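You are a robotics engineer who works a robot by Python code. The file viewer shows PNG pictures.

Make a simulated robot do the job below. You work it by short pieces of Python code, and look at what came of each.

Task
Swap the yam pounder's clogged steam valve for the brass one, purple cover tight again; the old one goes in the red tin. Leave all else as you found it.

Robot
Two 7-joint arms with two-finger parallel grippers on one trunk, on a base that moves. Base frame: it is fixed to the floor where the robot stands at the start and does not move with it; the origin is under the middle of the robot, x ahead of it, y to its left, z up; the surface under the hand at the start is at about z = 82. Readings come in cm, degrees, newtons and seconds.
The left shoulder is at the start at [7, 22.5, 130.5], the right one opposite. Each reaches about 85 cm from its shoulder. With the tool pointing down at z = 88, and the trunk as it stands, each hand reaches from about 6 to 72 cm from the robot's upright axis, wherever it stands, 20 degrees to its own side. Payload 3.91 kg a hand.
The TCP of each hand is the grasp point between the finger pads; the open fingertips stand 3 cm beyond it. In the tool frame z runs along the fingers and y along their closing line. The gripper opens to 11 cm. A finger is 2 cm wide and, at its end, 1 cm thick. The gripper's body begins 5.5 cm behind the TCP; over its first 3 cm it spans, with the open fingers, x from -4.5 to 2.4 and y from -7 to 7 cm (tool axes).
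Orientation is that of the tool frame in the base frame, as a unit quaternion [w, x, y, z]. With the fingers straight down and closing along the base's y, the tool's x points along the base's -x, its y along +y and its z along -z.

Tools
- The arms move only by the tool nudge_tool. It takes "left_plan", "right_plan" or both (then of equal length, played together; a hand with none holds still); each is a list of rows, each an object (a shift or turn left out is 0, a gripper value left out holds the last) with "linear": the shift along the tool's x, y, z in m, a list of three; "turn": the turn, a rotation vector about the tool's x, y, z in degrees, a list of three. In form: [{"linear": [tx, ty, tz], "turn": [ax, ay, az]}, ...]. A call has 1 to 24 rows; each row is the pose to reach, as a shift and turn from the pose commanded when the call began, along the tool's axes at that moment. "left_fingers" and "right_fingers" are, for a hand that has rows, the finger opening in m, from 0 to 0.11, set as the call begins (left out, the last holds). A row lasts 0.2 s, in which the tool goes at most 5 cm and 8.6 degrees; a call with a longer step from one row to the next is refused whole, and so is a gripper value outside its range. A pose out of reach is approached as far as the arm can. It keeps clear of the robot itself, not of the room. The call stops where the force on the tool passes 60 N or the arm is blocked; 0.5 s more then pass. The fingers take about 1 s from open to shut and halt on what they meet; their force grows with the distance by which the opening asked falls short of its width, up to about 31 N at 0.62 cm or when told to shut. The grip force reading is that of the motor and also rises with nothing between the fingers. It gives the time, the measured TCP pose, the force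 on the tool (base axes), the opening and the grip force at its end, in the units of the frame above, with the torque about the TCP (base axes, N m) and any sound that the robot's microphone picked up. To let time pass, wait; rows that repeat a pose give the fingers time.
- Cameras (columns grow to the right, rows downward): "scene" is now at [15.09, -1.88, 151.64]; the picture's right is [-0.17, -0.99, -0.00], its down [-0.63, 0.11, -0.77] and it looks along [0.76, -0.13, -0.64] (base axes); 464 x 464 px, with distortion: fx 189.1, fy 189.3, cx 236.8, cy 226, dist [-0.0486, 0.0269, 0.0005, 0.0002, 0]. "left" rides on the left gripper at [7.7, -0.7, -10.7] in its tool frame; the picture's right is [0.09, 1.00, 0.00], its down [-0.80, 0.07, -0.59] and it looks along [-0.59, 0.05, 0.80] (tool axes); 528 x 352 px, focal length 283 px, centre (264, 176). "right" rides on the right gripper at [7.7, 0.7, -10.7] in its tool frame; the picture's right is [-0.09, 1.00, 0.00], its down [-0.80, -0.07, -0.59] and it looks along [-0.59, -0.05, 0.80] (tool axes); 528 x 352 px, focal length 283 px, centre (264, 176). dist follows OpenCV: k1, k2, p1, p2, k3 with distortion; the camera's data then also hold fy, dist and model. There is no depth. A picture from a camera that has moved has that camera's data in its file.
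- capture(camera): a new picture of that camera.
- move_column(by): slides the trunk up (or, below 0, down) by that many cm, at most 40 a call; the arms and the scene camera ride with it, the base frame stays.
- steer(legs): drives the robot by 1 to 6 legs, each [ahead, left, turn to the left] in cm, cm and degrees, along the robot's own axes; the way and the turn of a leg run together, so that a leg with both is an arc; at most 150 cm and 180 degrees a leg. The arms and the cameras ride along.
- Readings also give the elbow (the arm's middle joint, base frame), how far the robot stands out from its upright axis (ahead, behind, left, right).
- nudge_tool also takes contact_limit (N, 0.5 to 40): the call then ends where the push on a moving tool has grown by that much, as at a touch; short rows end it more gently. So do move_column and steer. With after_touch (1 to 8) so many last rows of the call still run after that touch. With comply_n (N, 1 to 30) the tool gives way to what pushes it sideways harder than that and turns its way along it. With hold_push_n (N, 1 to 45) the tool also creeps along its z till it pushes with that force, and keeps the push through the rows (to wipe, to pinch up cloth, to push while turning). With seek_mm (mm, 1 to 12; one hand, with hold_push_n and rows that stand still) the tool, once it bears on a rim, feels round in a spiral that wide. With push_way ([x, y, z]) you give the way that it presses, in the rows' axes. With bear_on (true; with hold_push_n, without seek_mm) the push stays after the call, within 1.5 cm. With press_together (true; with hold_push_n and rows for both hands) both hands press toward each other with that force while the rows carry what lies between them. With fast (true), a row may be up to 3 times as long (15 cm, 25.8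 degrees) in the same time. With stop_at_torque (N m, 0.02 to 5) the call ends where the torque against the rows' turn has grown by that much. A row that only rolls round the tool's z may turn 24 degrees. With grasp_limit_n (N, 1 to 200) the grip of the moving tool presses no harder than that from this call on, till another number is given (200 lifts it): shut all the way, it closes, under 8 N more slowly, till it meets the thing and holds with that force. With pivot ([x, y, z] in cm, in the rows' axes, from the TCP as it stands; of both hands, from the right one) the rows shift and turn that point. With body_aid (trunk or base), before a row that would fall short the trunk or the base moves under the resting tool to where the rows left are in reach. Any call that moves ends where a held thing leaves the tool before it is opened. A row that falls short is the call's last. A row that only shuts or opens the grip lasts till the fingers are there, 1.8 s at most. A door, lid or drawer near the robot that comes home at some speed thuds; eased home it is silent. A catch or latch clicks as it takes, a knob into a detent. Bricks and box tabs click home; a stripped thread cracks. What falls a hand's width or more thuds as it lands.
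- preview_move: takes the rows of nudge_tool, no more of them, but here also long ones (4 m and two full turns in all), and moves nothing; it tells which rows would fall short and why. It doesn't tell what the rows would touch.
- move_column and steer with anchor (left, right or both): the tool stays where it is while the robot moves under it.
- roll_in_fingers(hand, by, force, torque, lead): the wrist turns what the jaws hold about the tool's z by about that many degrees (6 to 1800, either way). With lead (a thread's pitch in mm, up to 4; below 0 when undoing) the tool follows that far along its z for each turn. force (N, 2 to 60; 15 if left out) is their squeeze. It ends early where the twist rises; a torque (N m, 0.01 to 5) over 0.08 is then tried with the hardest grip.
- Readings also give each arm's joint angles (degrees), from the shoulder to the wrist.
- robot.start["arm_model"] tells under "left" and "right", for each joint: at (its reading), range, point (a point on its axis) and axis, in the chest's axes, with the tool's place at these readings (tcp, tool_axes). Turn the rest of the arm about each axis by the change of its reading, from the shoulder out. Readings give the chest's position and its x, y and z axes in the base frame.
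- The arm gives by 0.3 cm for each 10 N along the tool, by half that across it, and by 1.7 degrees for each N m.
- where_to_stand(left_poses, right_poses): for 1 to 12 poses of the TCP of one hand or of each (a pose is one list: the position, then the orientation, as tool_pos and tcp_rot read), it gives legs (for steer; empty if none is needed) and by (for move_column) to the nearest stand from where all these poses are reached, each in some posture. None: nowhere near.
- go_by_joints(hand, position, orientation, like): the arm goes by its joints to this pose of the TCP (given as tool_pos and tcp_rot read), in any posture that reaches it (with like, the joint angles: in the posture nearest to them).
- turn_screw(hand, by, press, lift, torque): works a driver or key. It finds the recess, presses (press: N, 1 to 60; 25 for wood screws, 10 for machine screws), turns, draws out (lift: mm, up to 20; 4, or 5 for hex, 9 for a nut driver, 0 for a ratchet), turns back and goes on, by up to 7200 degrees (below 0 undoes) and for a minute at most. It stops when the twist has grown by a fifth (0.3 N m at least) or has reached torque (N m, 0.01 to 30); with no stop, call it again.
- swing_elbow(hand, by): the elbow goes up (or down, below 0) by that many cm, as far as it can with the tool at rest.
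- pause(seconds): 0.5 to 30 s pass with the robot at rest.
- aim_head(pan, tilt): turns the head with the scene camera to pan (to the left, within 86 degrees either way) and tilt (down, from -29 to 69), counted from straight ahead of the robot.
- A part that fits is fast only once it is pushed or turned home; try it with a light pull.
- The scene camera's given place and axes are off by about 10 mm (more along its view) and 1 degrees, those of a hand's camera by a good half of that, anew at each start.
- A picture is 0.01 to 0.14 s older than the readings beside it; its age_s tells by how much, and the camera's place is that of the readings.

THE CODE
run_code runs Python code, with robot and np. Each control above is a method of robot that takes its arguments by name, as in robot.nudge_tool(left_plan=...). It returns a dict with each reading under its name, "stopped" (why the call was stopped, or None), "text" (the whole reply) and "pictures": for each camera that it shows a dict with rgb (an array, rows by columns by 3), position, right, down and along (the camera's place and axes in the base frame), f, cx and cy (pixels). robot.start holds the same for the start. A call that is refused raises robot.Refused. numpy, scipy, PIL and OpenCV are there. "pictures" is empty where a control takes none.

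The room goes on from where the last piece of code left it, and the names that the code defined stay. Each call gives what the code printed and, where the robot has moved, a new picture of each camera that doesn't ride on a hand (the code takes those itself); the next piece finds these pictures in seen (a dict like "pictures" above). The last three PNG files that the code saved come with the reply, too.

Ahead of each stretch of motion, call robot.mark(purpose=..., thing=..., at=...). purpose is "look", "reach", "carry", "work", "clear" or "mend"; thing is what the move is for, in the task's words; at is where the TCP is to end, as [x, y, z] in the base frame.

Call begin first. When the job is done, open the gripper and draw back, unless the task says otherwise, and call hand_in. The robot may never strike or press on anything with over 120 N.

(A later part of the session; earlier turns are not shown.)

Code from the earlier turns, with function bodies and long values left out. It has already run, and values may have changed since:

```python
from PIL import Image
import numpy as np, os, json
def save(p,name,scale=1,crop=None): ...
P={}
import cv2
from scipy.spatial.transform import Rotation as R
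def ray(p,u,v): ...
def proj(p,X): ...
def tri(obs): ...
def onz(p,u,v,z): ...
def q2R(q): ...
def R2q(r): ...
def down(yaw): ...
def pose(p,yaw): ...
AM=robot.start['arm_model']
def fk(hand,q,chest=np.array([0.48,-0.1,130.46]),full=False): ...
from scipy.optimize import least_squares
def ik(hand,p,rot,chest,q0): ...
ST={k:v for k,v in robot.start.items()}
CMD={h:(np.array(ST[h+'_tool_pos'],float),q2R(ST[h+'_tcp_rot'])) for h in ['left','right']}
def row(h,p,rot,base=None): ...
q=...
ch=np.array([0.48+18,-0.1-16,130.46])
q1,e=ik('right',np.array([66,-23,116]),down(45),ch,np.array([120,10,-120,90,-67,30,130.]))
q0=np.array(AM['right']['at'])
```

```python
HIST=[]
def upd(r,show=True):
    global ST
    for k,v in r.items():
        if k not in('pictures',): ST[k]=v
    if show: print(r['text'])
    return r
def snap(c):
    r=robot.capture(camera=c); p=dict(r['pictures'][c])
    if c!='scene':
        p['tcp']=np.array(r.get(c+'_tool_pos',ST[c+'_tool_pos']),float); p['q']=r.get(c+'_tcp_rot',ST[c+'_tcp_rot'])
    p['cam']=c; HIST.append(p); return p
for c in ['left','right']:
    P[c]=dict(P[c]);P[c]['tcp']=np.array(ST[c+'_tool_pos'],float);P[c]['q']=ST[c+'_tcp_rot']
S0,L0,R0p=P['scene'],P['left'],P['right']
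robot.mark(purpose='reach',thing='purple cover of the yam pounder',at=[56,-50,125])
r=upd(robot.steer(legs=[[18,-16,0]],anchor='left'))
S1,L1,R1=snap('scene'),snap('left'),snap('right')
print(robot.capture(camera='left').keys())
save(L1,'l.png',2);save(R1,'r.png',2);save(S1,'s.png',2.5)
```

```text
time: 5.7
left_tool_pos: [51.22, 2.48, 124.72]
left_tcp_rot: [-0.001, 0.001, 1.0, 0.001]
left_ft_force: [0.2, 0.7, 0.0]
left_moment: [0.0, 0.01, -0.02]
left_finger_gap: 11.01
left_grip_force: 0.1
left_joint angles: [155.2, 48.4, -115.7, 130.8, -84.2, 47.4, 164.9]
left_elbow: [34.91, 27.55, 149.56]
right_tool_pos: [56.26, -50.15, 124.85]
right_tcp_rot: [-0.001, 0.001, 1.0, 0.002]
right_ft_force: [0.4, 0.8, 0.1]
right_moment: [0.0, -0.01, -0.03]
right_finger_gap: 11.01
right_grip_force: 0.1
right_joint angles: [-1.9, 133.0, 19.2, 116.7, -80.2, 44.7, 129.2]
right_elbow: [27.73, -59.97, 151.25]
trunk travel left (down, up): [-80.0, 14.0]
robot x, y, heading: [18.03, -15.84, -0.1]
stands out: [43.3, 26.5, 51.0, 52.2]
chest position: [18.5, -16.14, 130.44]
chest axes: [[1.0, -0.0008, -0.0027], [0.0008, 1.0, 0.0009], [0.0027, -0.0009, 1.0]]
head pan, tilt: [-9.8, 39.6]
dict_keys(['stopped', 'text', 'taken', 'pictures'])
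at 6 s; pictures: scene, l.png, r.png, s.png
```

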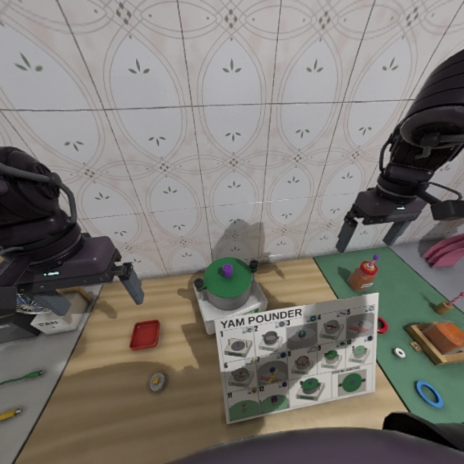

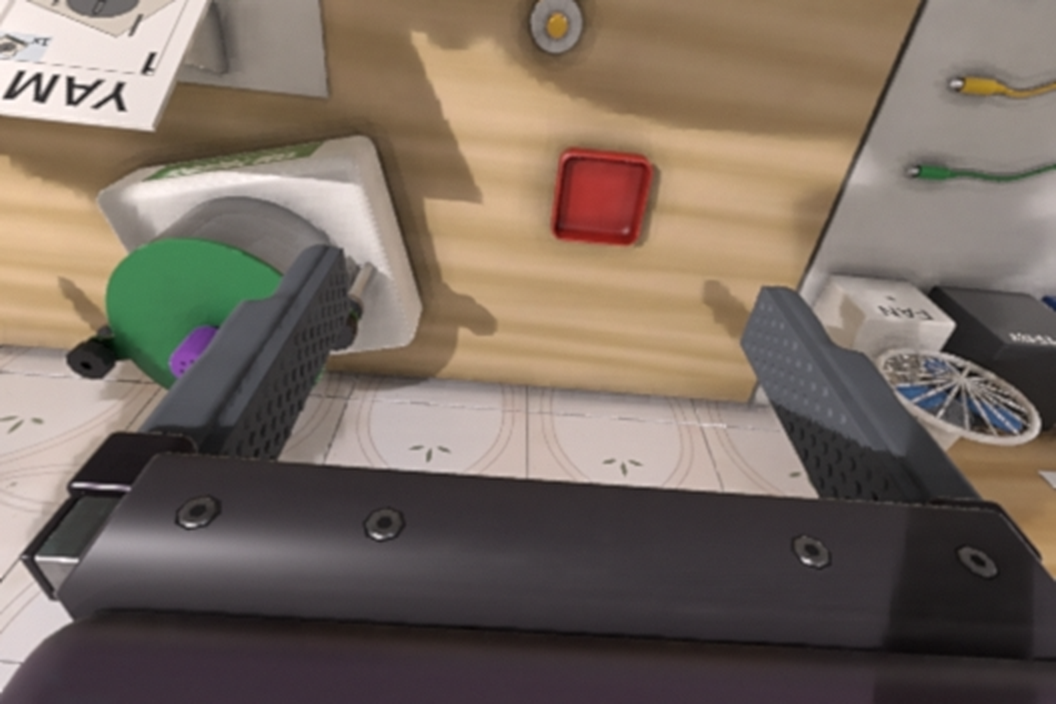

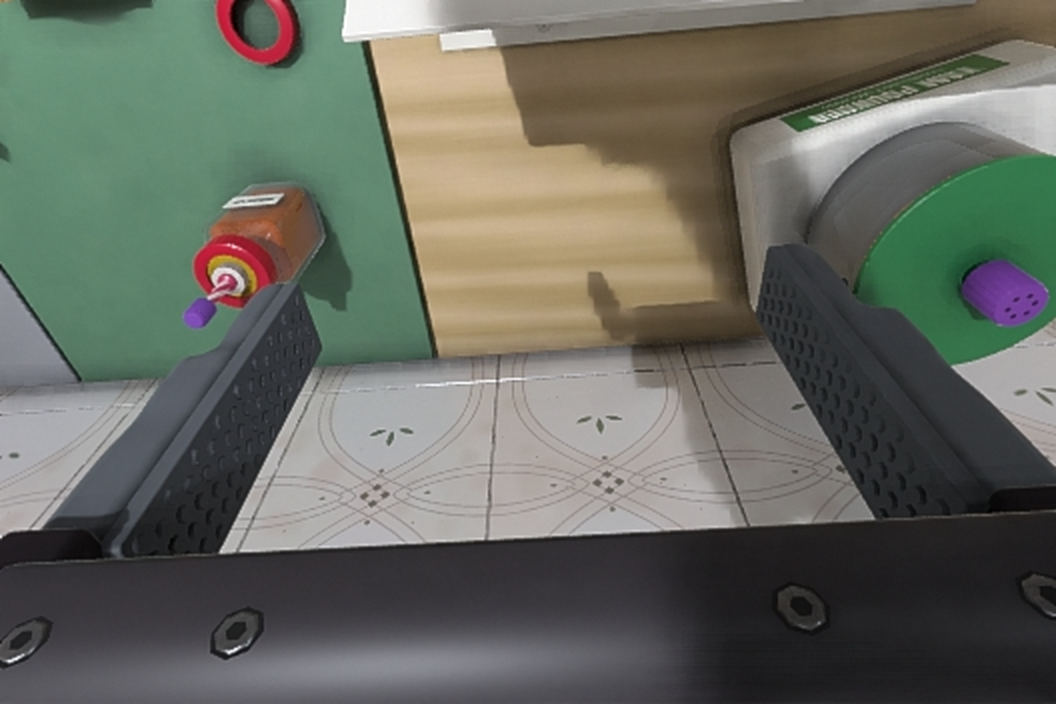

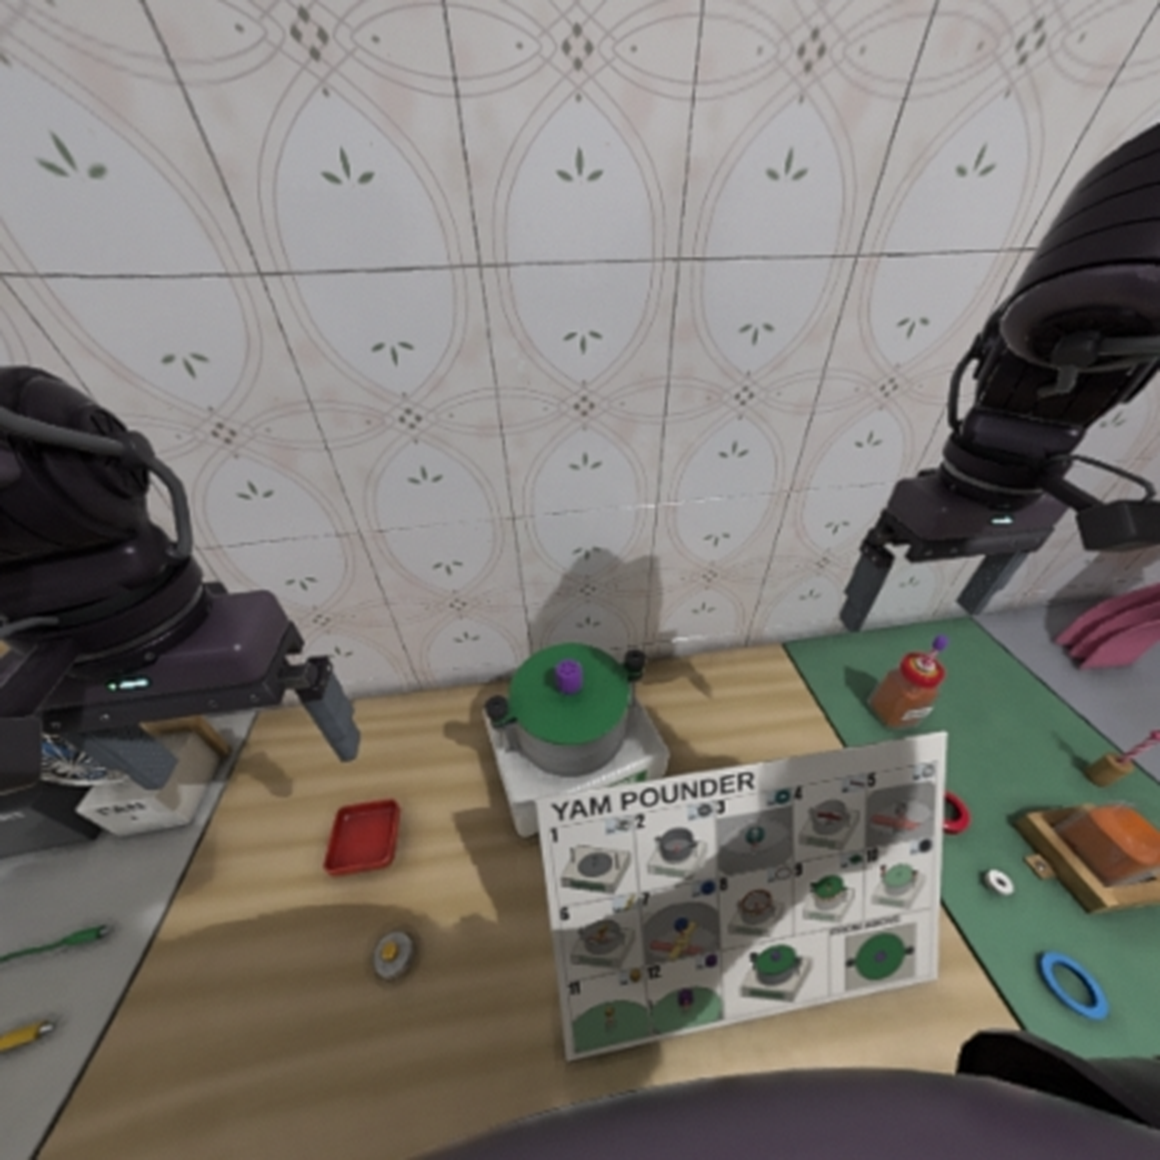

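```python
print(tri([(R0p,330+(1316-1040)/8,210+343/8),(R1,1022/2,305/2)]))
print(tri([(R0p,330+(1316-1040)/8,210+343/8),(R1,1022/2,305/2),(L1,184/2,362/2)]))
print(tri([(R0p,330+(1316-1040)/8,210+343/8),(R1,1022/2,305/2),(L1,184/2,362/2),(S1,568/2.5,671/2.5)]))
print('card TL',tri([(S1,535/2.5,799/2.5),(L1,155/2,131/2),(S0,160+511/5,200+265/5)]))
print('card TR',tri([(S1,947/2.5,732/2.5),(R1,343/2,41/2)]))
def crop(p,c,half,sc):
    u,v=int(round(c[0])),int(round(c[1]))
    im=Image.fromarray(p['rgb']).crop((u-half,v-half,u+half,v+half)).resize((2*half*sc,2*half*sc),Image.BICUBIC)
    return im,(u-half,v-half)
ims=[crop(R1,(500,146),30,9)[0],crop(L1,(95,178),30,9)[0],crop(S1,(227,272),30,9)[0]]
o=Image.new('RGB',(1620,540))
for i,im in enumerate(ims): o.paste(im,(540*i,0))
o.save('c.png')
```

```text
(array([ 70.09, -20.1 , 105.22]), [0.12, 0.12])
(array([ 70.02, -19.87, 104.72]), [0.56, 0.26, 0.81])
(array([ 69.68, -20.27, 104.83]), [0.69, 0.48, 0.88, 0.98])
card TL (array([ 53.08, -16.02, 106.95]), [0.21, 0.58, 0.57])
card TR (array([ 51.55, -57.37, 108.91]), [0.11, 0.11])
at 6 s; pictures: c.png
```

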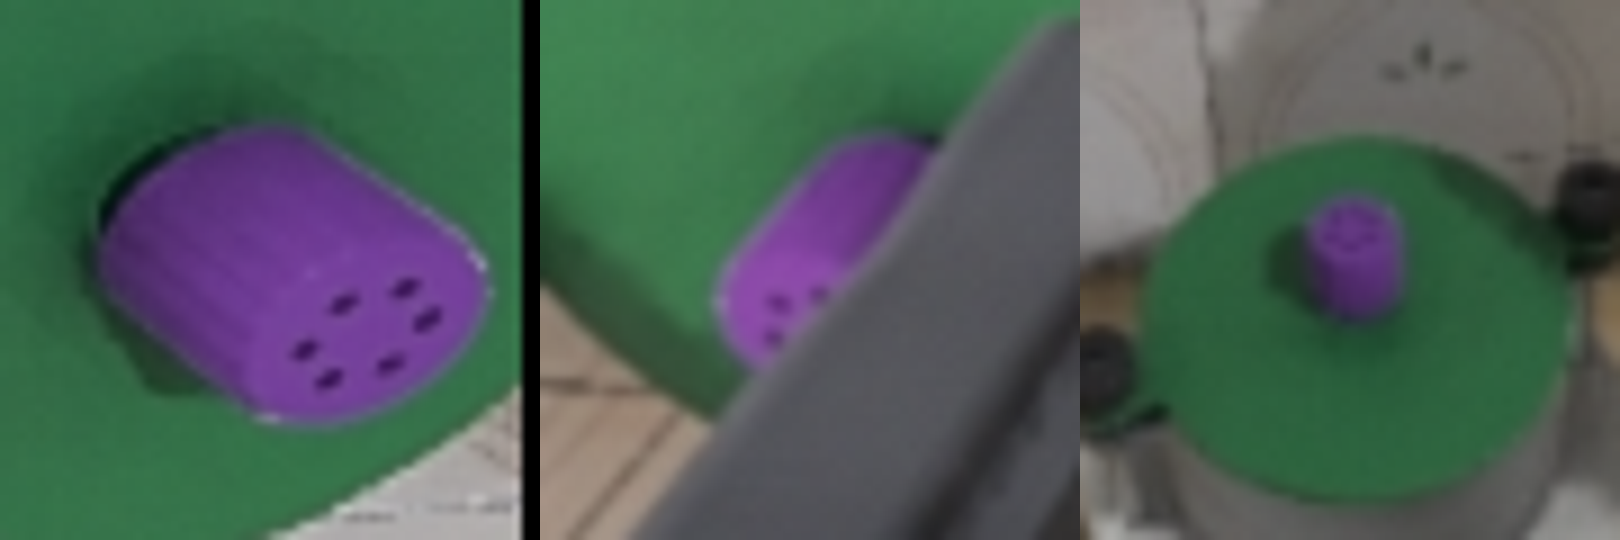

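```python
ch=np.array(ST['chest position'])
tgt=np.array([68.5,-21.5,120]);yaw=40
q1,e=ik('right',tgt,down(yaw),ch,np.array([120,10,-120,90,-67,30,130.]));print(q1,e)
q0=np.array(ST['right_joint angles'])
kp=np.array([[0,6.5,3],[0,-6.5,3],[2.4,7,-5.5],[2.4,-7,-5.5],[-4.5,7,-5.5],[-4.5,-7,-5.5],[10,2,-9],[10,-2,-9]])
low=[]
for s in np.linspace(0,1,11):
    p,Rt,pts=fk('right',q0+(q1-q0)*s,ch,True);w=p+kp@Rt.T;i=w[:,2].argmin();print(round(s,1),p.round(0),w[i].round(0),pts[3].round(0));low.append(w[i,2])
if min(low)>111:
    robot.mark(purpose='reach',thing='purple cover',at=tgt.tolist())
    r=upd(robot.go_by_joints(hand='right',position=tgt.tolist(),orientation=R2q(down(yaw)),like=q1.tolist()))
    R2=snap('right');S2=snap('scene');L2=snap('left')
    save(R2,'r.png',2)
```

```text
[ 135.   11. -125.   88.  -67.   45.  123.] 0.0
0.0 [ 56. -50. 125.] [ 56. -57. 122.] [ 28. -60. 151.]
0.1 [ 56. -53. 124.] [ 55. -59. 120.] [ 24. -64. 146.]
0.2 [ 57. -54. 122.] [ 56. -58. 116.] [ 23. -67. 140.]
0.3 [ 59. -51. 120.] [ 59. -53. 113.] [ 25. -68. 134.]
0.4 [ 62. -45. 118.] [ 62. -47. 111.] [ 29. -68. 129.]
0.5 [ 64. -37. 118.] [ 64. -39. 111.] [ 35. -66. 127.]
0.6 [ 64. -30. 119.] [ 65. -31. 112.] [ 42. -63. 129.]
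0.7 [ 64. -23. 119.] [ 66. -25. 112.] [ 47. -59. 132.]
0.8 [ 64. -20. 118.] [ 66. -22. 112.] [ 49. -54. 138.]
0.9 [ 65. -19. 118.] [ 69. -23. 113.] [ 50. -49. 145.]
1.0 [ 69. -22. 120.] [ 73. -27. 117.] [ 47. -43. 151.]
time: 11.6
left_tool_pos: [51.23, 2.76, 124.75]
left_tcp_rot: [-0.001, 0.001, 1.0, 0.0]
left_ft_force: [-0.4, -0.2, 0.1]
left_moment: [-0.01, -0.02, -0.03]
left_finger_gap: 11.01
left_grip_force: 0.0
left_joint angles: [155.4, 48.5, -115.7, 131.0, -84.1, 47.5, 165.1]
left_elbow: [35.06, 27.89, 149.41]
right_tool_pos: [68.44, -21.48, 119.97]
right_tcp_rot: [-0.002, -0.342, 0.94, 0.003]
right_ft_force: [0.1, -1.0, -0.5]
right_moment: [-0.02, 0.0, -0.03]
right_finger_gap: 11.01
right_grip_force: 0.0
right_joint angles: [134.9, 11.6, -123.6, 89.4, -68.0, 44.1, 123.2]
right_elbow: [46.75, -42.77, 150.74]
trunk travel left (down, up): [-80.0, 14.0]
robot x, y, heading: [18.03, -15.84, -0.1]
stands out: [55.8, 26.5, 51.3, 34.1]
chest position: [18.57, -15.77, 130.51]
chest axes: [[1.0, -0.0008, -0.0036], [0.0008, 1.0, -0.0008], [0.0036, 0.0008, 1.0]]
head pan, tilt: [-9.8, 39.6]
at 12 s; pictures: scene, r.png
```

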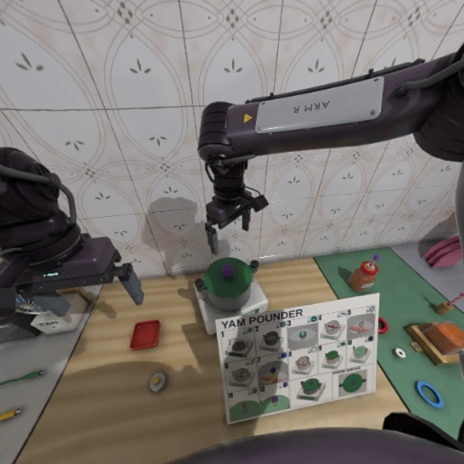

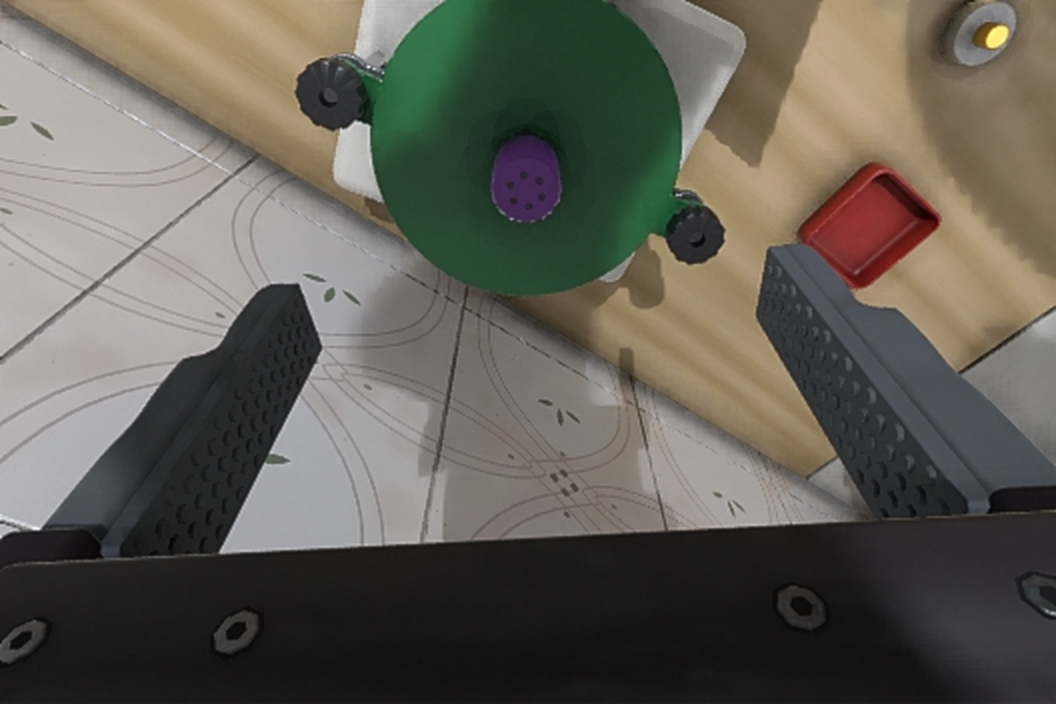

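```python
def mount(p):
    Rt=q2R(p['q']).as_matrix()
    return Rt.T@(p['position']-p['tcp']), Rt.T@np.array([p['right'],p['down'],p['along']]).T
for p in [R0p,R1,R2,L0,L1,L2]:
    t,M=mount(p);print(t.round(2),M.T.round(3).tolist())
def tool2w(p,x): return p['tcp']+q2R(p['q']).apply(x)
for x in [(1,-5.5,3),(-1,-5.5,3),(1,5.5,3),(-1,5.5,3),(1,-6.5,3),(1,6.5,3),(0,0,0),(0,0,3)]:
    print(x,(proj(R2,tool2w(R2,x))).round(1),(proj(L2,tool2w(L2,x))).round(1))
from PIL import ImageDraw
def gridcrop(p,c,half,sc,marks=(),gain=1.0,step=5):
    u,v=int(round(c[0])),int(round(c[1]))
    a=np.clip(p['rgb'].astype(float)*gain,0,255).astype(np.uint8)
    im=Image.fromarray(a).crop((u-half,v-half,u+half,v+half)).resize((2*half*sc,2*half*sc),Image.BICUBIC)
    d=ImageDraw.Draw(im)
    for k in range(u-half,u+half):
        if k%step==0:
            X=(k-(u-half)+0.5)*sc; d.line([X,0,X,6],fill=(255,255,0))
            if k%(2*step)==0: d.text((X-8,7),str(k),fill=(255,255,0))
    for k in range(v-half,v+half):
        if k%step==0:
            Y=(k-(v-half)+0.5)*sc; d.line([0,Y,6,Y],fill=(255,255,0))
            if k%(2*step)==0: d.text((8,Y-5),str(k),fill=(255,255,0))
    for m in marks:
        X=(m[0]-(u-half)+0.5)*sc;Y=(m[1]-(v-half)+0.5)*sc
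        d.ellipse([X-1.5,Y-1.5,X+1.5,Y+1.5],fill=(255,0,0))
    return im
def sheet(ims,name,cols=3):
    w=max(i.width for i in ims);h=max(i.height for i in ims);rows=(len(ims)+cols-1)//cols
    o=Image.new('RGB',(w*min(cols,len(ims)),h*rows))
    for i,im in enumerate(ims): o.paste(im,(w*(i%cols),h*(i//cols)))
    o.save(name)
sheet([gridcrop(R1,(150,160),30,8,gain=1.5),gridcrop(R1,(390,142),30,8,gain=1.5),gridcrop(R2,(263,90),30,8,gain=1.8),gridcrop(L1,(165,145),30,8),gridcrop(L1,(385,160),30,8),gridcrop(R2,(490,20),30,8)],'c.png')
```

```text
[  7.75   0.73 -10.83] [[-0.085, 0.996, -0.0], [-0.801, -0.069, -0.595], [-0.593, -0.05, 0.804]]
[  7.67   0.63 -10.65] [[-0.087, 0.996, 0.001], [-0.801, -0.069, -0.594], [-0.592, -0.052, 0.804]]
[  7.66   0.72 -10.76] [[-0.088, 0.996, 0.003], [-0.801, -0.069, -0.595], [-0.592, -0.055, 0.804]]
[  7.94  -0.6  -10.7 ] [[0.088, 0.996, 0.001], [-0.801, 0.072, -0.594], [-0.592, 0.051, 0.805]]
[  7.77  -0.47 -10.93] [[0.09, 0.996, 0.001], [-0.802, 0.073, -0.593], [-0.591, 0.053, 0.805]]
[  7.76  -0.63 -10.82] [[0.088, 0.996, 0.0], [-0.8, 0.071, -0.596], [-0.593, 0.053, 0.803]]
(1, -5.5, 3) [161.2 131.2] [160.  115.5]
(-1, -5.5, 3) [171.6 161.9] [164.6 148.2]
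(1, 5.5, 3) [367.6 114.8] [365.  132.1]
(-1, 5.5, 3) [363.  147.9] [354.8 162.5]
(1, -6.5, 3) [143.3 132.6] [140.6 113.9]
(1, 6.5, 3) [387.2 113.3] [382.9 133.6]
(0, 0, 0) [263.8 171.3] [262.7 171.9]
(0, 0, 3) [264.  139.7] [262.9 140.3]
at 12 s; pictures: c.png
```

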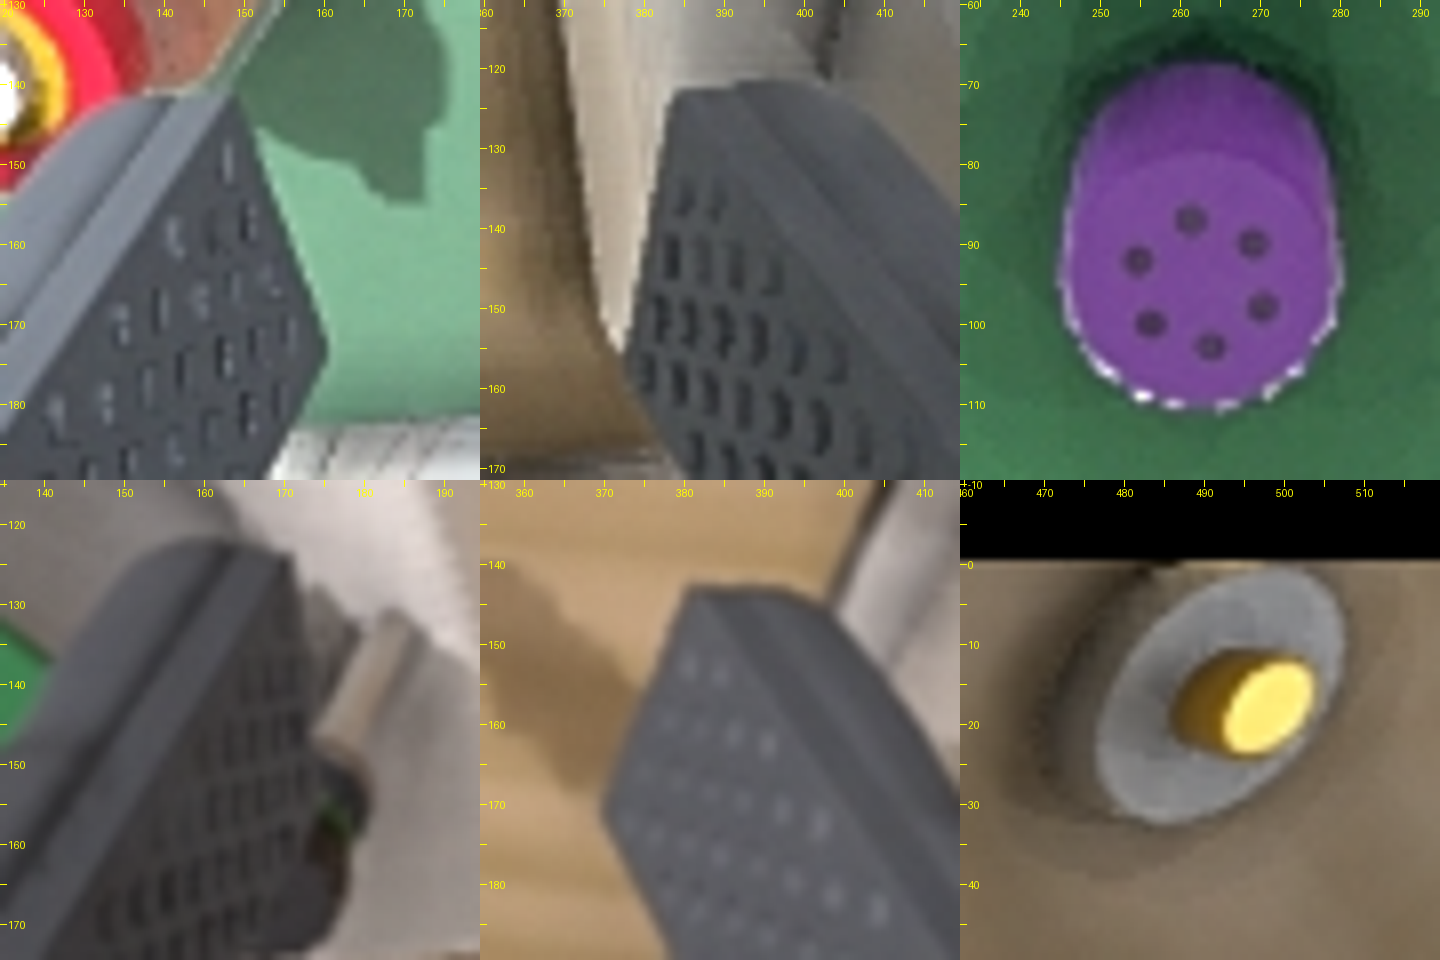

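```python
V=dict(R0=R0p,R1=R1,R2=R2,L0=L0,L1=L1,S0=S0,S1=S1)
def show(items,name,half=16,sc=9,cols=5,gain=1.3):
    ims=[]
    for lab,vn,c in items:
        im=gridcrop(V[vn],c,half,sc,gain=gain);ImageDraw.Draw(im).text((im.width-90,im.height-14),lab+' '+vn,fill=(0,255,255));ims.append(im)
    sheet(ims,name,cols)
show([('s','R1',(12,320)),('s','R1',(118,316)),('s','R1',(400,303)),('s','R1',(518,297)),('kR','R2',(165,48)),
      ('s','L1',(98,256)),('s','L1',(191,261)),('s','L1',(405,275)),('s','L1',(488,280)),('kL','R2',(349,120)),
      ('kR','R0',(305,251)),('kR','L1',(44,181)),('kL','R0',(418,227)),('br','R0',(493,73)),('br','L1',(278,14))],'a.png')
show([('cov','R0',(364,253)),('cov','R1',(511,152)),('cov','L1',(94,181)),('cov','S1',(227,269)),('cov','S0',(261,228)),
      ('kR','S1',(254,263)),('kL','S1',(198,283)),('br','S1',(155,381)),('br','S0',(208,310)),('kR','S0',(280,225)),
      ('TL','L1',(77,65)),('TL','S1',(214,320)),('TL','S0',(262,253)),('TR','R1',(171,20)),('TR','S1',(379,293))],'b.png')
```

```text
at 12 s; pictures: a.png, b.png
```

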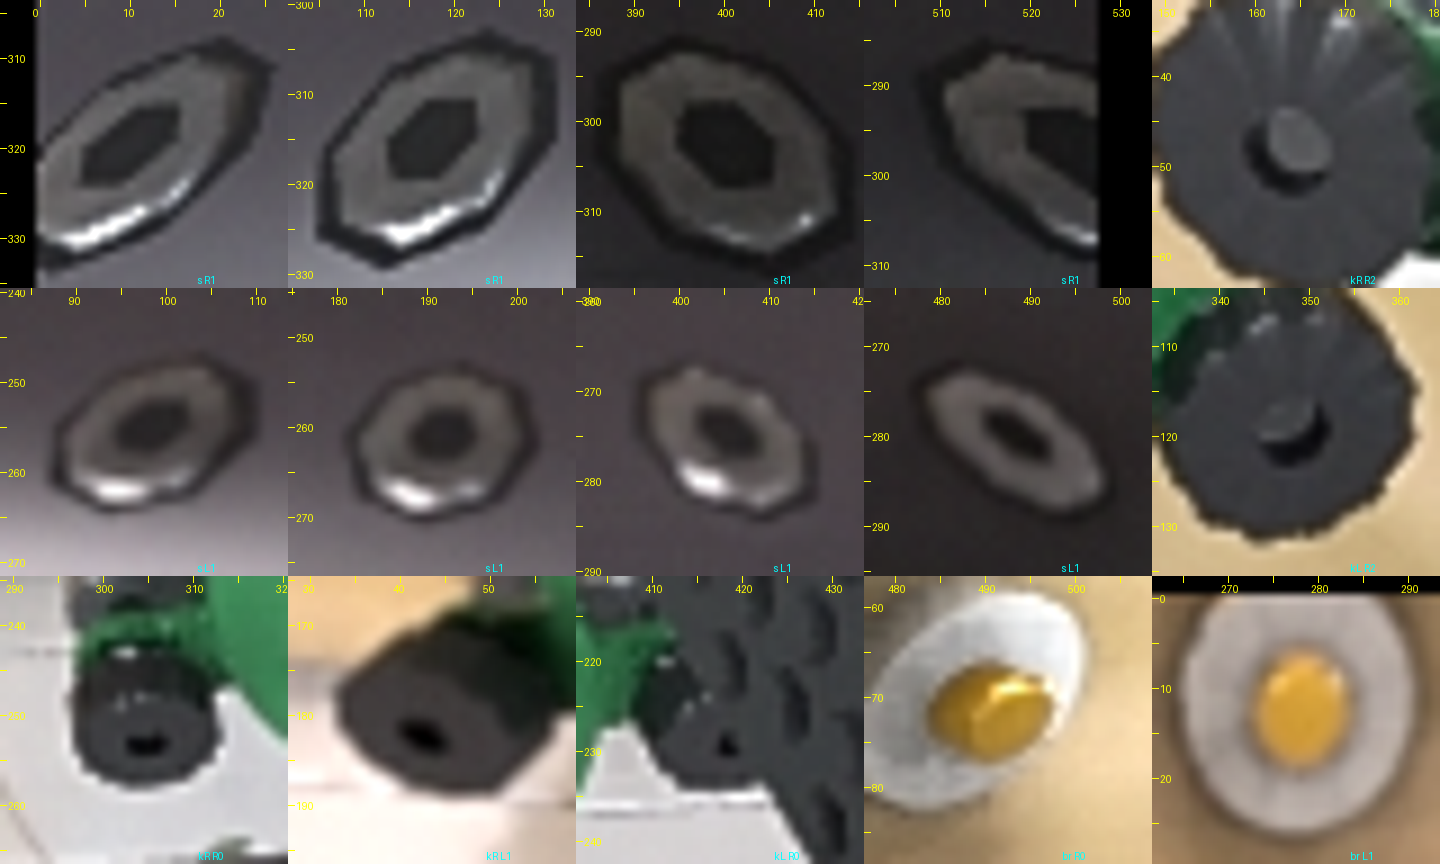

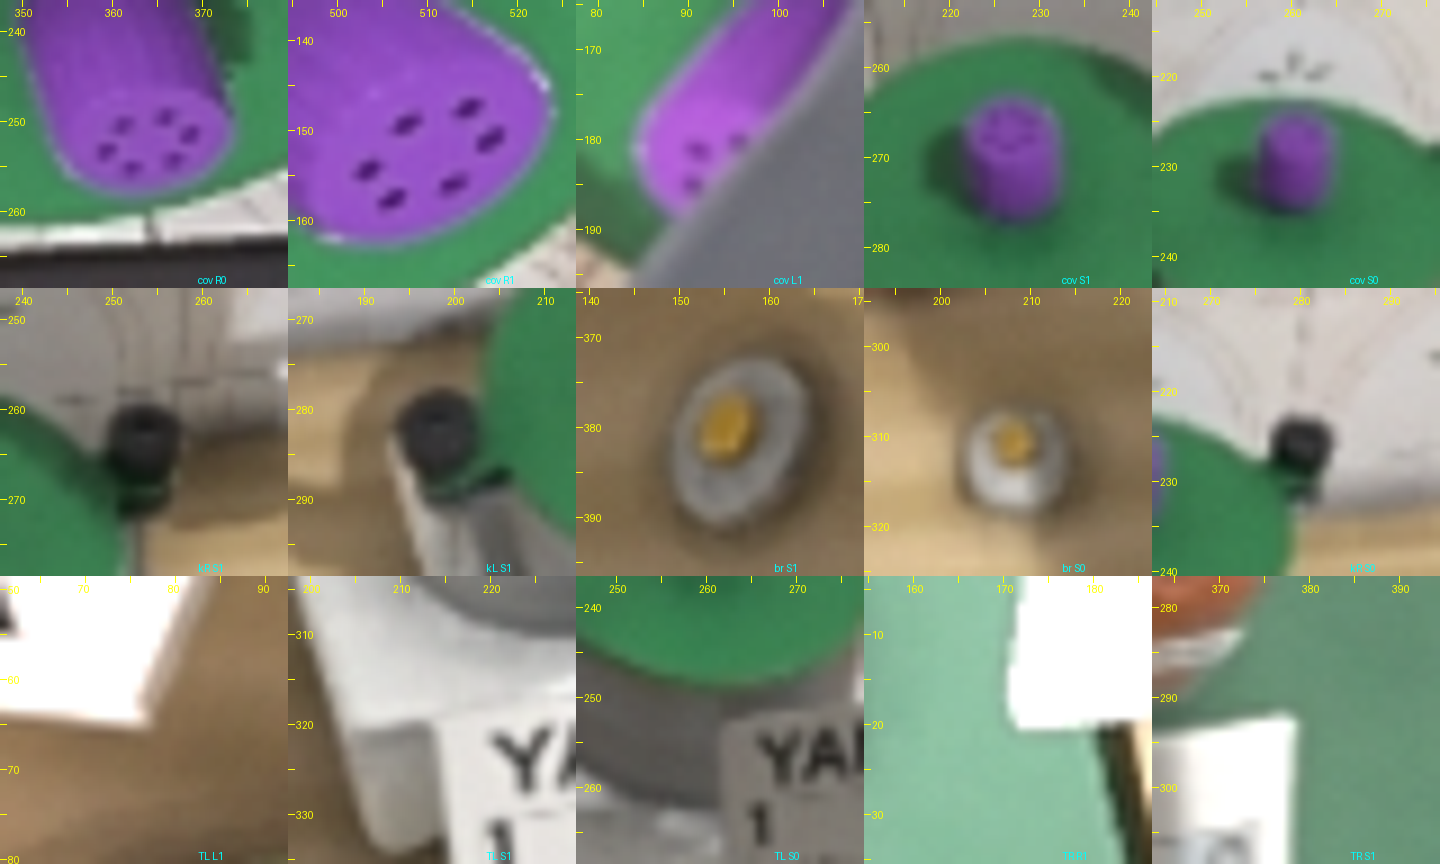

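```python
OBS=[('cov','R0',363.8,252.3),('cov','R1',510.2,152.5),('cov','R2',262.5,95.0),('cov','S1',226.8,266.8),('cov','S0',260.6,226.3),('cov','L1',95.0,184.0),
('kR','R2',163.6,48.2),('kR','R0',304.8,252.7),('kR','L1',42.5,182.2),('kR','S1',253.6,262.7),('kR','S0',280.3,225.2),
('kL','R2',348.2,119.2),('kL','S1',197.8,281.5),('kL','R0',419.2,229.0),
('br','R0',493.0,72.6),('br','L1',278.2,12.4),('br','R2',498.0,17.8),('br','S1',154.7,380.0),('br','S0',208.0,310.3),
('TL','L1',77.3,65.3),('TL','S1',213.3,319.7),('TL','S0',261.6,252.8),('TR','R1',171.2,20.5),('TR','S1',378.5,292.0)]
TOBS={'right':[('f1',148.5,140.5),('f2',160.5,173.5),('f3',383.5,122.5),('f4',377.5,157),('s1',10.2,319.5),('s2',117.5,315),('s3',400.2,302.3)],
'left':[('f1',170.5,124),('f3',380.5,142.5),('f4',369.5,171),('s1',98.5,255.2),('s2',191.7,260.6),('s3',405.3,275),('s4',488.3,279.8)]}
MNT={}
for h,ps in [('right',[R0p,R1,R2]),('left',[L0,L1,L2])]:
    t=np.array([7.7,0.7 if h=='right' else -0.7,-10.7]);M=R.from_matrix([mount(p)[1] for p in ps]).mean().as_matrix();MNT[h]=(t,M)
for k,p in V.items(): p['cam']={'R':'right','L':'left','S':'scene'}[k[0]]
def corr(p,d):
    M=np.array([p['right'],p['down'],p['along']]).T
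    q=dict(p);q['position']=p['position']+M@d[:3];M2=M@R.from_rotvec(np.radians(d[3:6])).as_matrix()
    q['right'],q['down'],q['along']=M2.T;return q
def toolcam(h):
    t,M=MNT[h];return dict(position=t,right=M[:,0],down=M[:,1],along=M[:,2],f=283.4,cx=264.,cy=176.)
def ba(verbose=True):
    names=sorted({o[0] for o in OBS});vs=sorted({o[1] for o in OBS})
    X0=[tri([(V[v],u,w) for n,v,u,w in OBS if n==nm])[0] for nm in names]
    x0=np.r_[np.zeros(18),[1,3,5.5,2.4,-6,2.7,5],np.ravel(X0),np.zeros(6*len(vs))]
    ci={'left':0,'right':6,'scene':12};n0=25+3*len(names)
    def f(x,det=False):
        res=[];dd=[]
        w,zt,g,xs,zs,y1,y2=x[18:25]
        TP=dict(f1=(w,-g,zt),f2=(-w,-g,zt),f3=(w,g,zt),f4=(-w,g,zt),s1=(xs,-y2,zs),s2=(xs,-y1,zs),s3=(xs,y1,zs),s4=(xs,y2,zs))
        for h in TOBS:
            c=corr(toolcam(h),x[ci[h]:ci[h]+6])
            for n,u,v in TOBS[h]:
                e=proj(c,TP[n])-[u,v];res+=list(e/0.7);dd.append((h,n,e.round(1)))
        cams={v:corr(V[v],x[ci[V[v]['cam']]:ci[V[v]['cam']]+6]+x[n0+6*i:n0+6*i+6]) for i,v in enumerate(vs)}
        for n,v,u,w_ in OBS:
            i=names.index(n);e=proj(cams[v],x[25+3*i:28+3*i])-[u,w_];res+=list(e/0.5);dd.append((n,v,e.round(1)))
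        for h in ci:
            s=np.array([.6,.6,1.2,.6,.6,.6])*(1.7 if h=='scene' else 1);res+=list(x[ci[h]:ci[h]+6]/s)
        res+=[(w-1)/.1,(zt-3)/.1,(g-5.5)/.03,(xs-2.4)/.5,(zs+6)/2]
        res+=list(x[n0:]/np.tile([.08,.08,.08,.1,.1,.1],len(vs)))
        return dd if det else np.array(res)
    s=least_squares(f,x0,loss='soft_l1');x=s.x
    cov=np.linalg.pinv(s.jac.T@s.jac);sd=np.sqrt(np.diag(cov))
    global CAL,PTS
    CAL={h:x[ci[h]:ci[h]+6] for h in ci};PTS={n:x[25+3*i:28+3*i] for i,n in enumerate(names)}
    if verbose:
        for h in ci: print(h,CAL[h].round(2),sd[ci[h]:ci[h]+6].round(2))
        print('tool',x[18:25].round(2))
        for i,n in enumerate(names): print(n,PTS[n].round(2),sd[25+3*i:28+3*i].round(2))
        print([ (a,b,c.tolist()) for a,b,c in f(x,True) if np.abs(c).max()>0.8])
ba()
def C(p): return corr(p,CAL[p['cam']])
```

```text
left [-0.64 -0.32  0.31  0.39  0.2  -0.51] [0.05 0.09 0.13 0.27 0.17 0.11]
right [-0.09 -0.55  1.82  0.3   0.06 -0.03] [0.03 0.09 0.12 0.26 0.11 0.1 ]
scene [-0.29  0.21 -0.9   0.05 -0.54 -0.15] [0.6  0.4  0.26 0.38 0.46 0.3 ]
tool [ 0.94  2.98  5.5   2.4  -6.33  2.43  4.43]
TL [ 52.2  -15.05 108.2 ] [0.14 0.2  0.35]
TR [ 51.74 -57.06 108.74] [0.13 0.2  0.55]
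br [48.52  4.01 84.71] [0.17 0.13 0.28]
cov [ 70.47 -20.24 103.2 ] [0.12 0.09 0.22]
kL [ 68.08 -10.77 101.  ] [0.14 0.13 0.26]
kR [ 72.81 -29.76 100.77] [0.15 0.1  0.27]
[]
at 12 s; pictures: none, as the robot has not moved
```

```python
def circ(p,c,r,n=36): 
    return [proj(p,np.array(c)+[r*np.cos(a),r*np.sin(a),0]) for a in np.linspace(0,2*np.pi,n,endpoint=False)]
c=PTS['cov']
# lid rim fit
from scipy import ndimage as ndi
def edgepts(p,mask):
    cs,_=cv2.findContours(mask.astype(np.uint8),cv2.RETR_EXTERNAL,cv2.CHAIN_APPROX_NONE);return max(cs,key=len)[:,0,:]
ims=[]
for vn,half,sc in [('R2',30,8),('R1',30,8),('R0',30,8),('S1',30,8),('L1',30,8)]:
    p=C(V[vn]);m=circ(p,c,1.6)+circ(p,c-[0,0,3.4],1.6)
    ims.append(gridcrop(p,proj(p,c-[0,0,1.5]),half,sc,m,gain=1.5))
sheet(ims,'a.png')
ims=[]
for vn,half,sc in [('R2',100,3),('R1',100,3),('R0',75,4),('S1',37,8),('L1',75,4)]:
    p=C(V[vn]);m=circ(p,[c[0],c[1],99.0],7.9,60)
    ims.append(gridcrop(p,proj(p,c-[0,0,4]),half,sc,m,gain=1.5,step=20))
sheet(ims,'b.png')
```

```text
at 12 s; pictures: a.png, b.png
```

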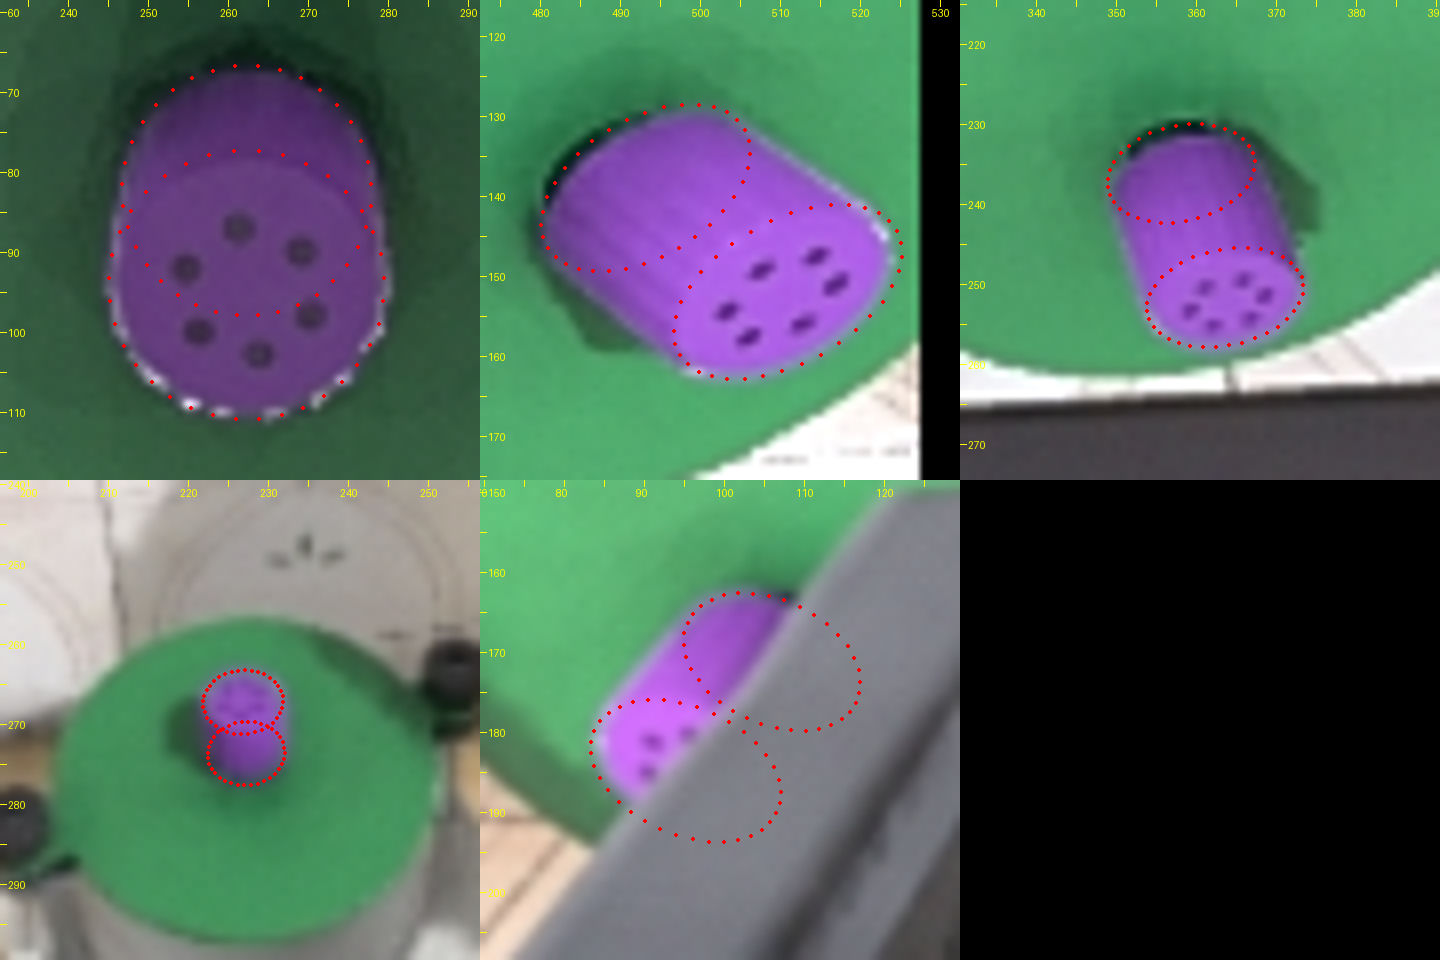

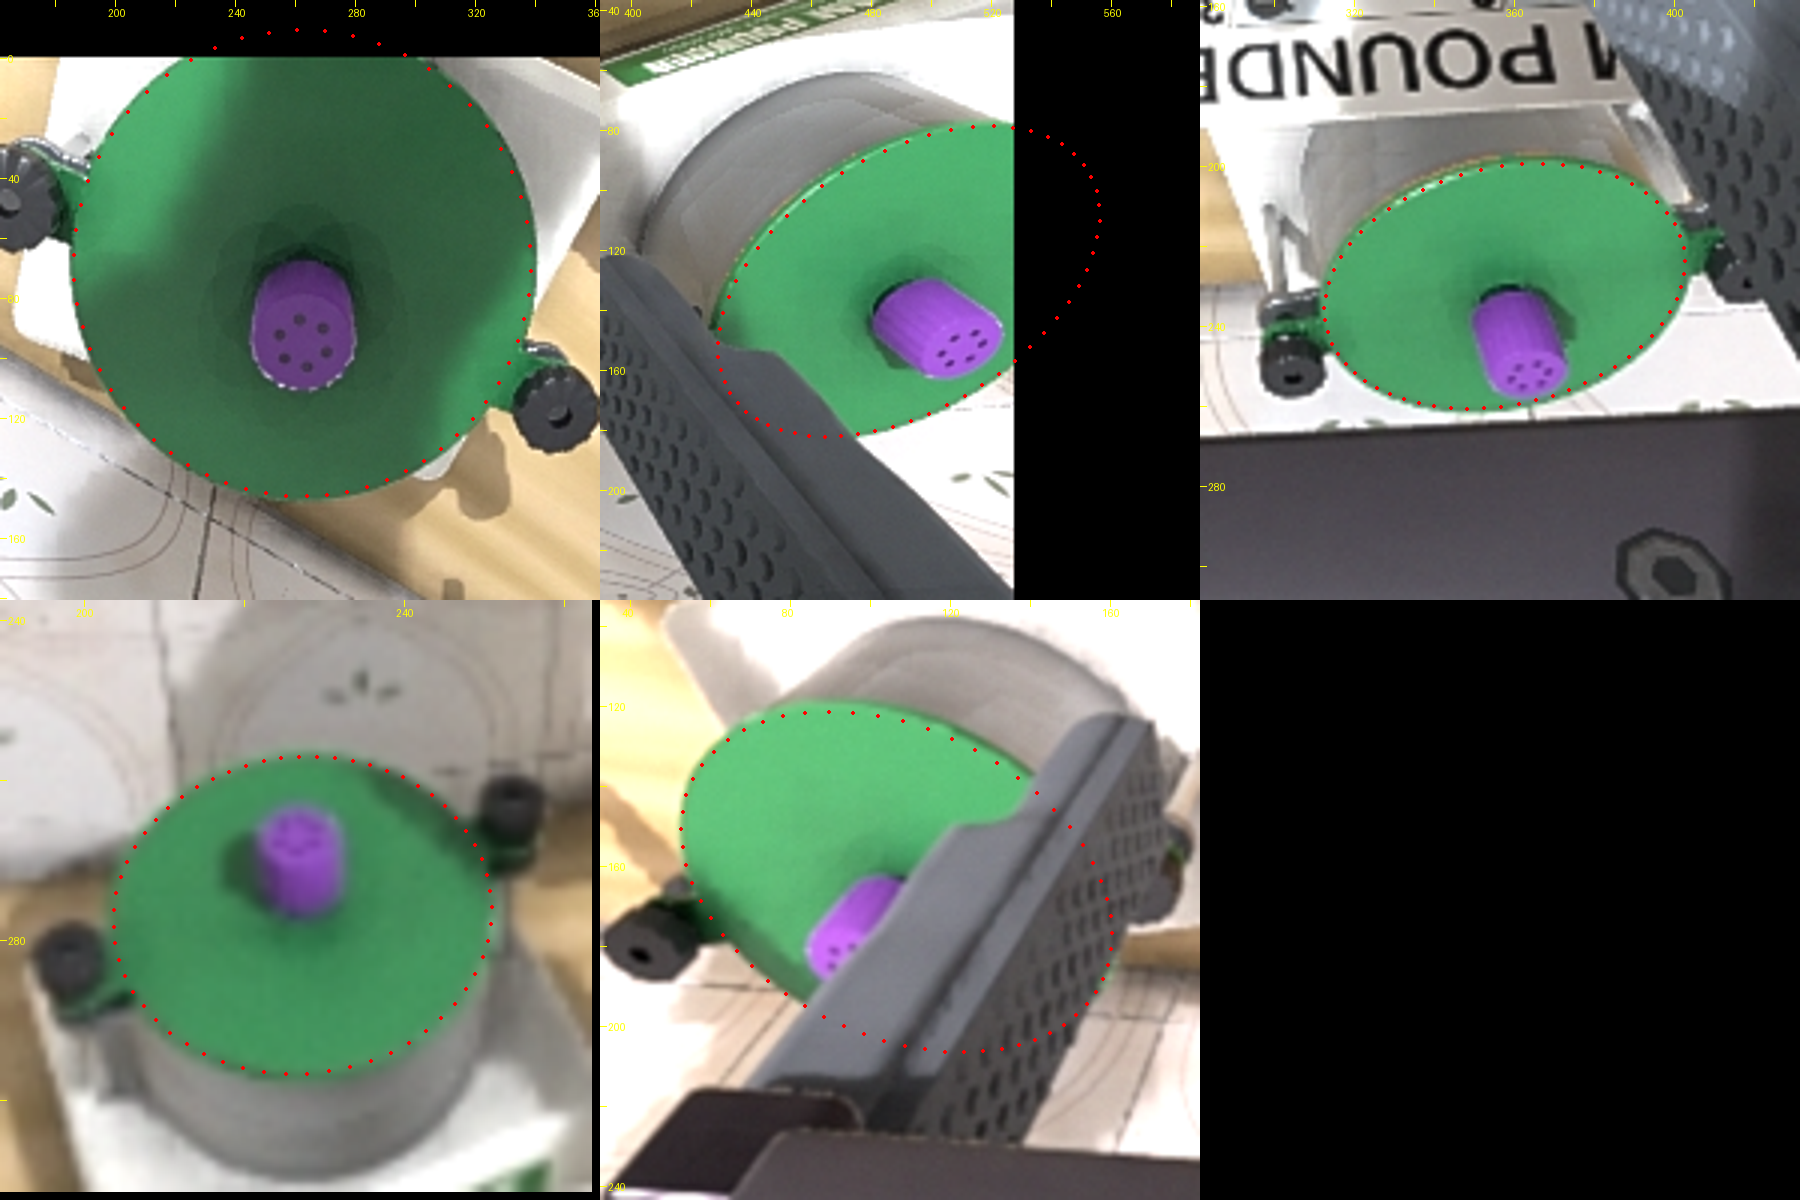

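```python
from scipy.spatial.transform import Slerp
from scipy.interpolate import CubicSpline, PchipInterpolator
def sync(h): CMD[h]=(np.array(ST[h+'_tool_pos'],float),q2R(ST[h+'_tcp_rot']))
def path(h,wps,n=None,vmax=3.6,wmax=7.0):
    p0,r0=CMD[h]
    Ps=np.array([p0]+[np.array(w[0],float) for w in wps]);Rs=R.concatenate([r0]+[w[1] for w in wps])
    seg=[max(np.linalg.norm(Ps[i+1]-Ps[i])/vmax,np.degrees((Rs[i].inv()*Rs[i+1]).magnitude())/wmax,1e-3) for i in range(len(wps))]
    t=np.r_[0,np.cumsum(seg)];T=t[-1]
    if n is None: n=int(min(24,max(3,np.ceil(T*1.3+1))))
    u=np.arange(1,n+1)/n; s=(0.5*u+0.5*(3*u**2-2*u**3))*T; s[-1]=T
    f=PchipInterpolator(t,Ps) if len(wps)>1 else (lambda x: Ps[0]+(Ps[1]-Ps[0])*x/T)
    sl=Slerp(t,Rs)
    return [(np.array(f(x)),sl(min(x,T))) for x in s]
def move(plans,show=True,preview=False,**kw):
    args={h+'_plan':[row(h,p,r) for p,r in pl] for h,pl in plans.items()}
    if preview: 
        print(robot.preview_move(**args)['text']);return
    r=robot.nudge_tool(**args,**kw);upd(r,False)
    for h,pl in plans.items():
        if r['stopped']: sync(h)
        else: CMD[h]=pl[-1]
    if show: brief(r,list(plans))
    return r
def brief(r,hs):
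    skip=('trunk','robot x','stands','chest','head')+tuple(h for h in('left_','right_') if h[:-1] not in hs)
    print('\n'.join(l for l in r['text'].split('\n') if not l.startswith(skip)))
CMD['right']=(tgt.astype(float),down(40))
sync('left')
c=PTS['cov']
pl=path('right',[([c[0],c[1],108],down(40))])
robot.mark(purpose='reach',thing='purple cover',at=[c[0],c[1],108])
r=move({'right':pl},right_fingers=0.055)
R3=snap('right');V['R3']=R3
p=C(R3)
sheet([gridcrop(p,proj(p,c),40,8,circ(p,c,1.55)+[proj(p,c)],gain=1.6)],'a.png');save(R3,'r.png',2)
```

```text
time: 13.8
right_tool_pos: [70.31, -20.26, 108.01]
right_tcp_rot: [-0.002, -0.342, 0.94, 0.0]
right_ft_force: [0.2, 0.4, -1.0]
right_moment: [0.03, -0.02, -0.02]
right_finger_gap: 5.54
right_grip_force: 0.0
right_joint angles: [121.3, 7.9, -127.7, 86.7, -58.8, 32.7, 127.4]
right_elbow: [51.26, -41.09, 144.86]
right joints allow a turn about the tool's z of: [50.0, -310.0]
at 14 s; pictures: scene, a.png, r.png
```

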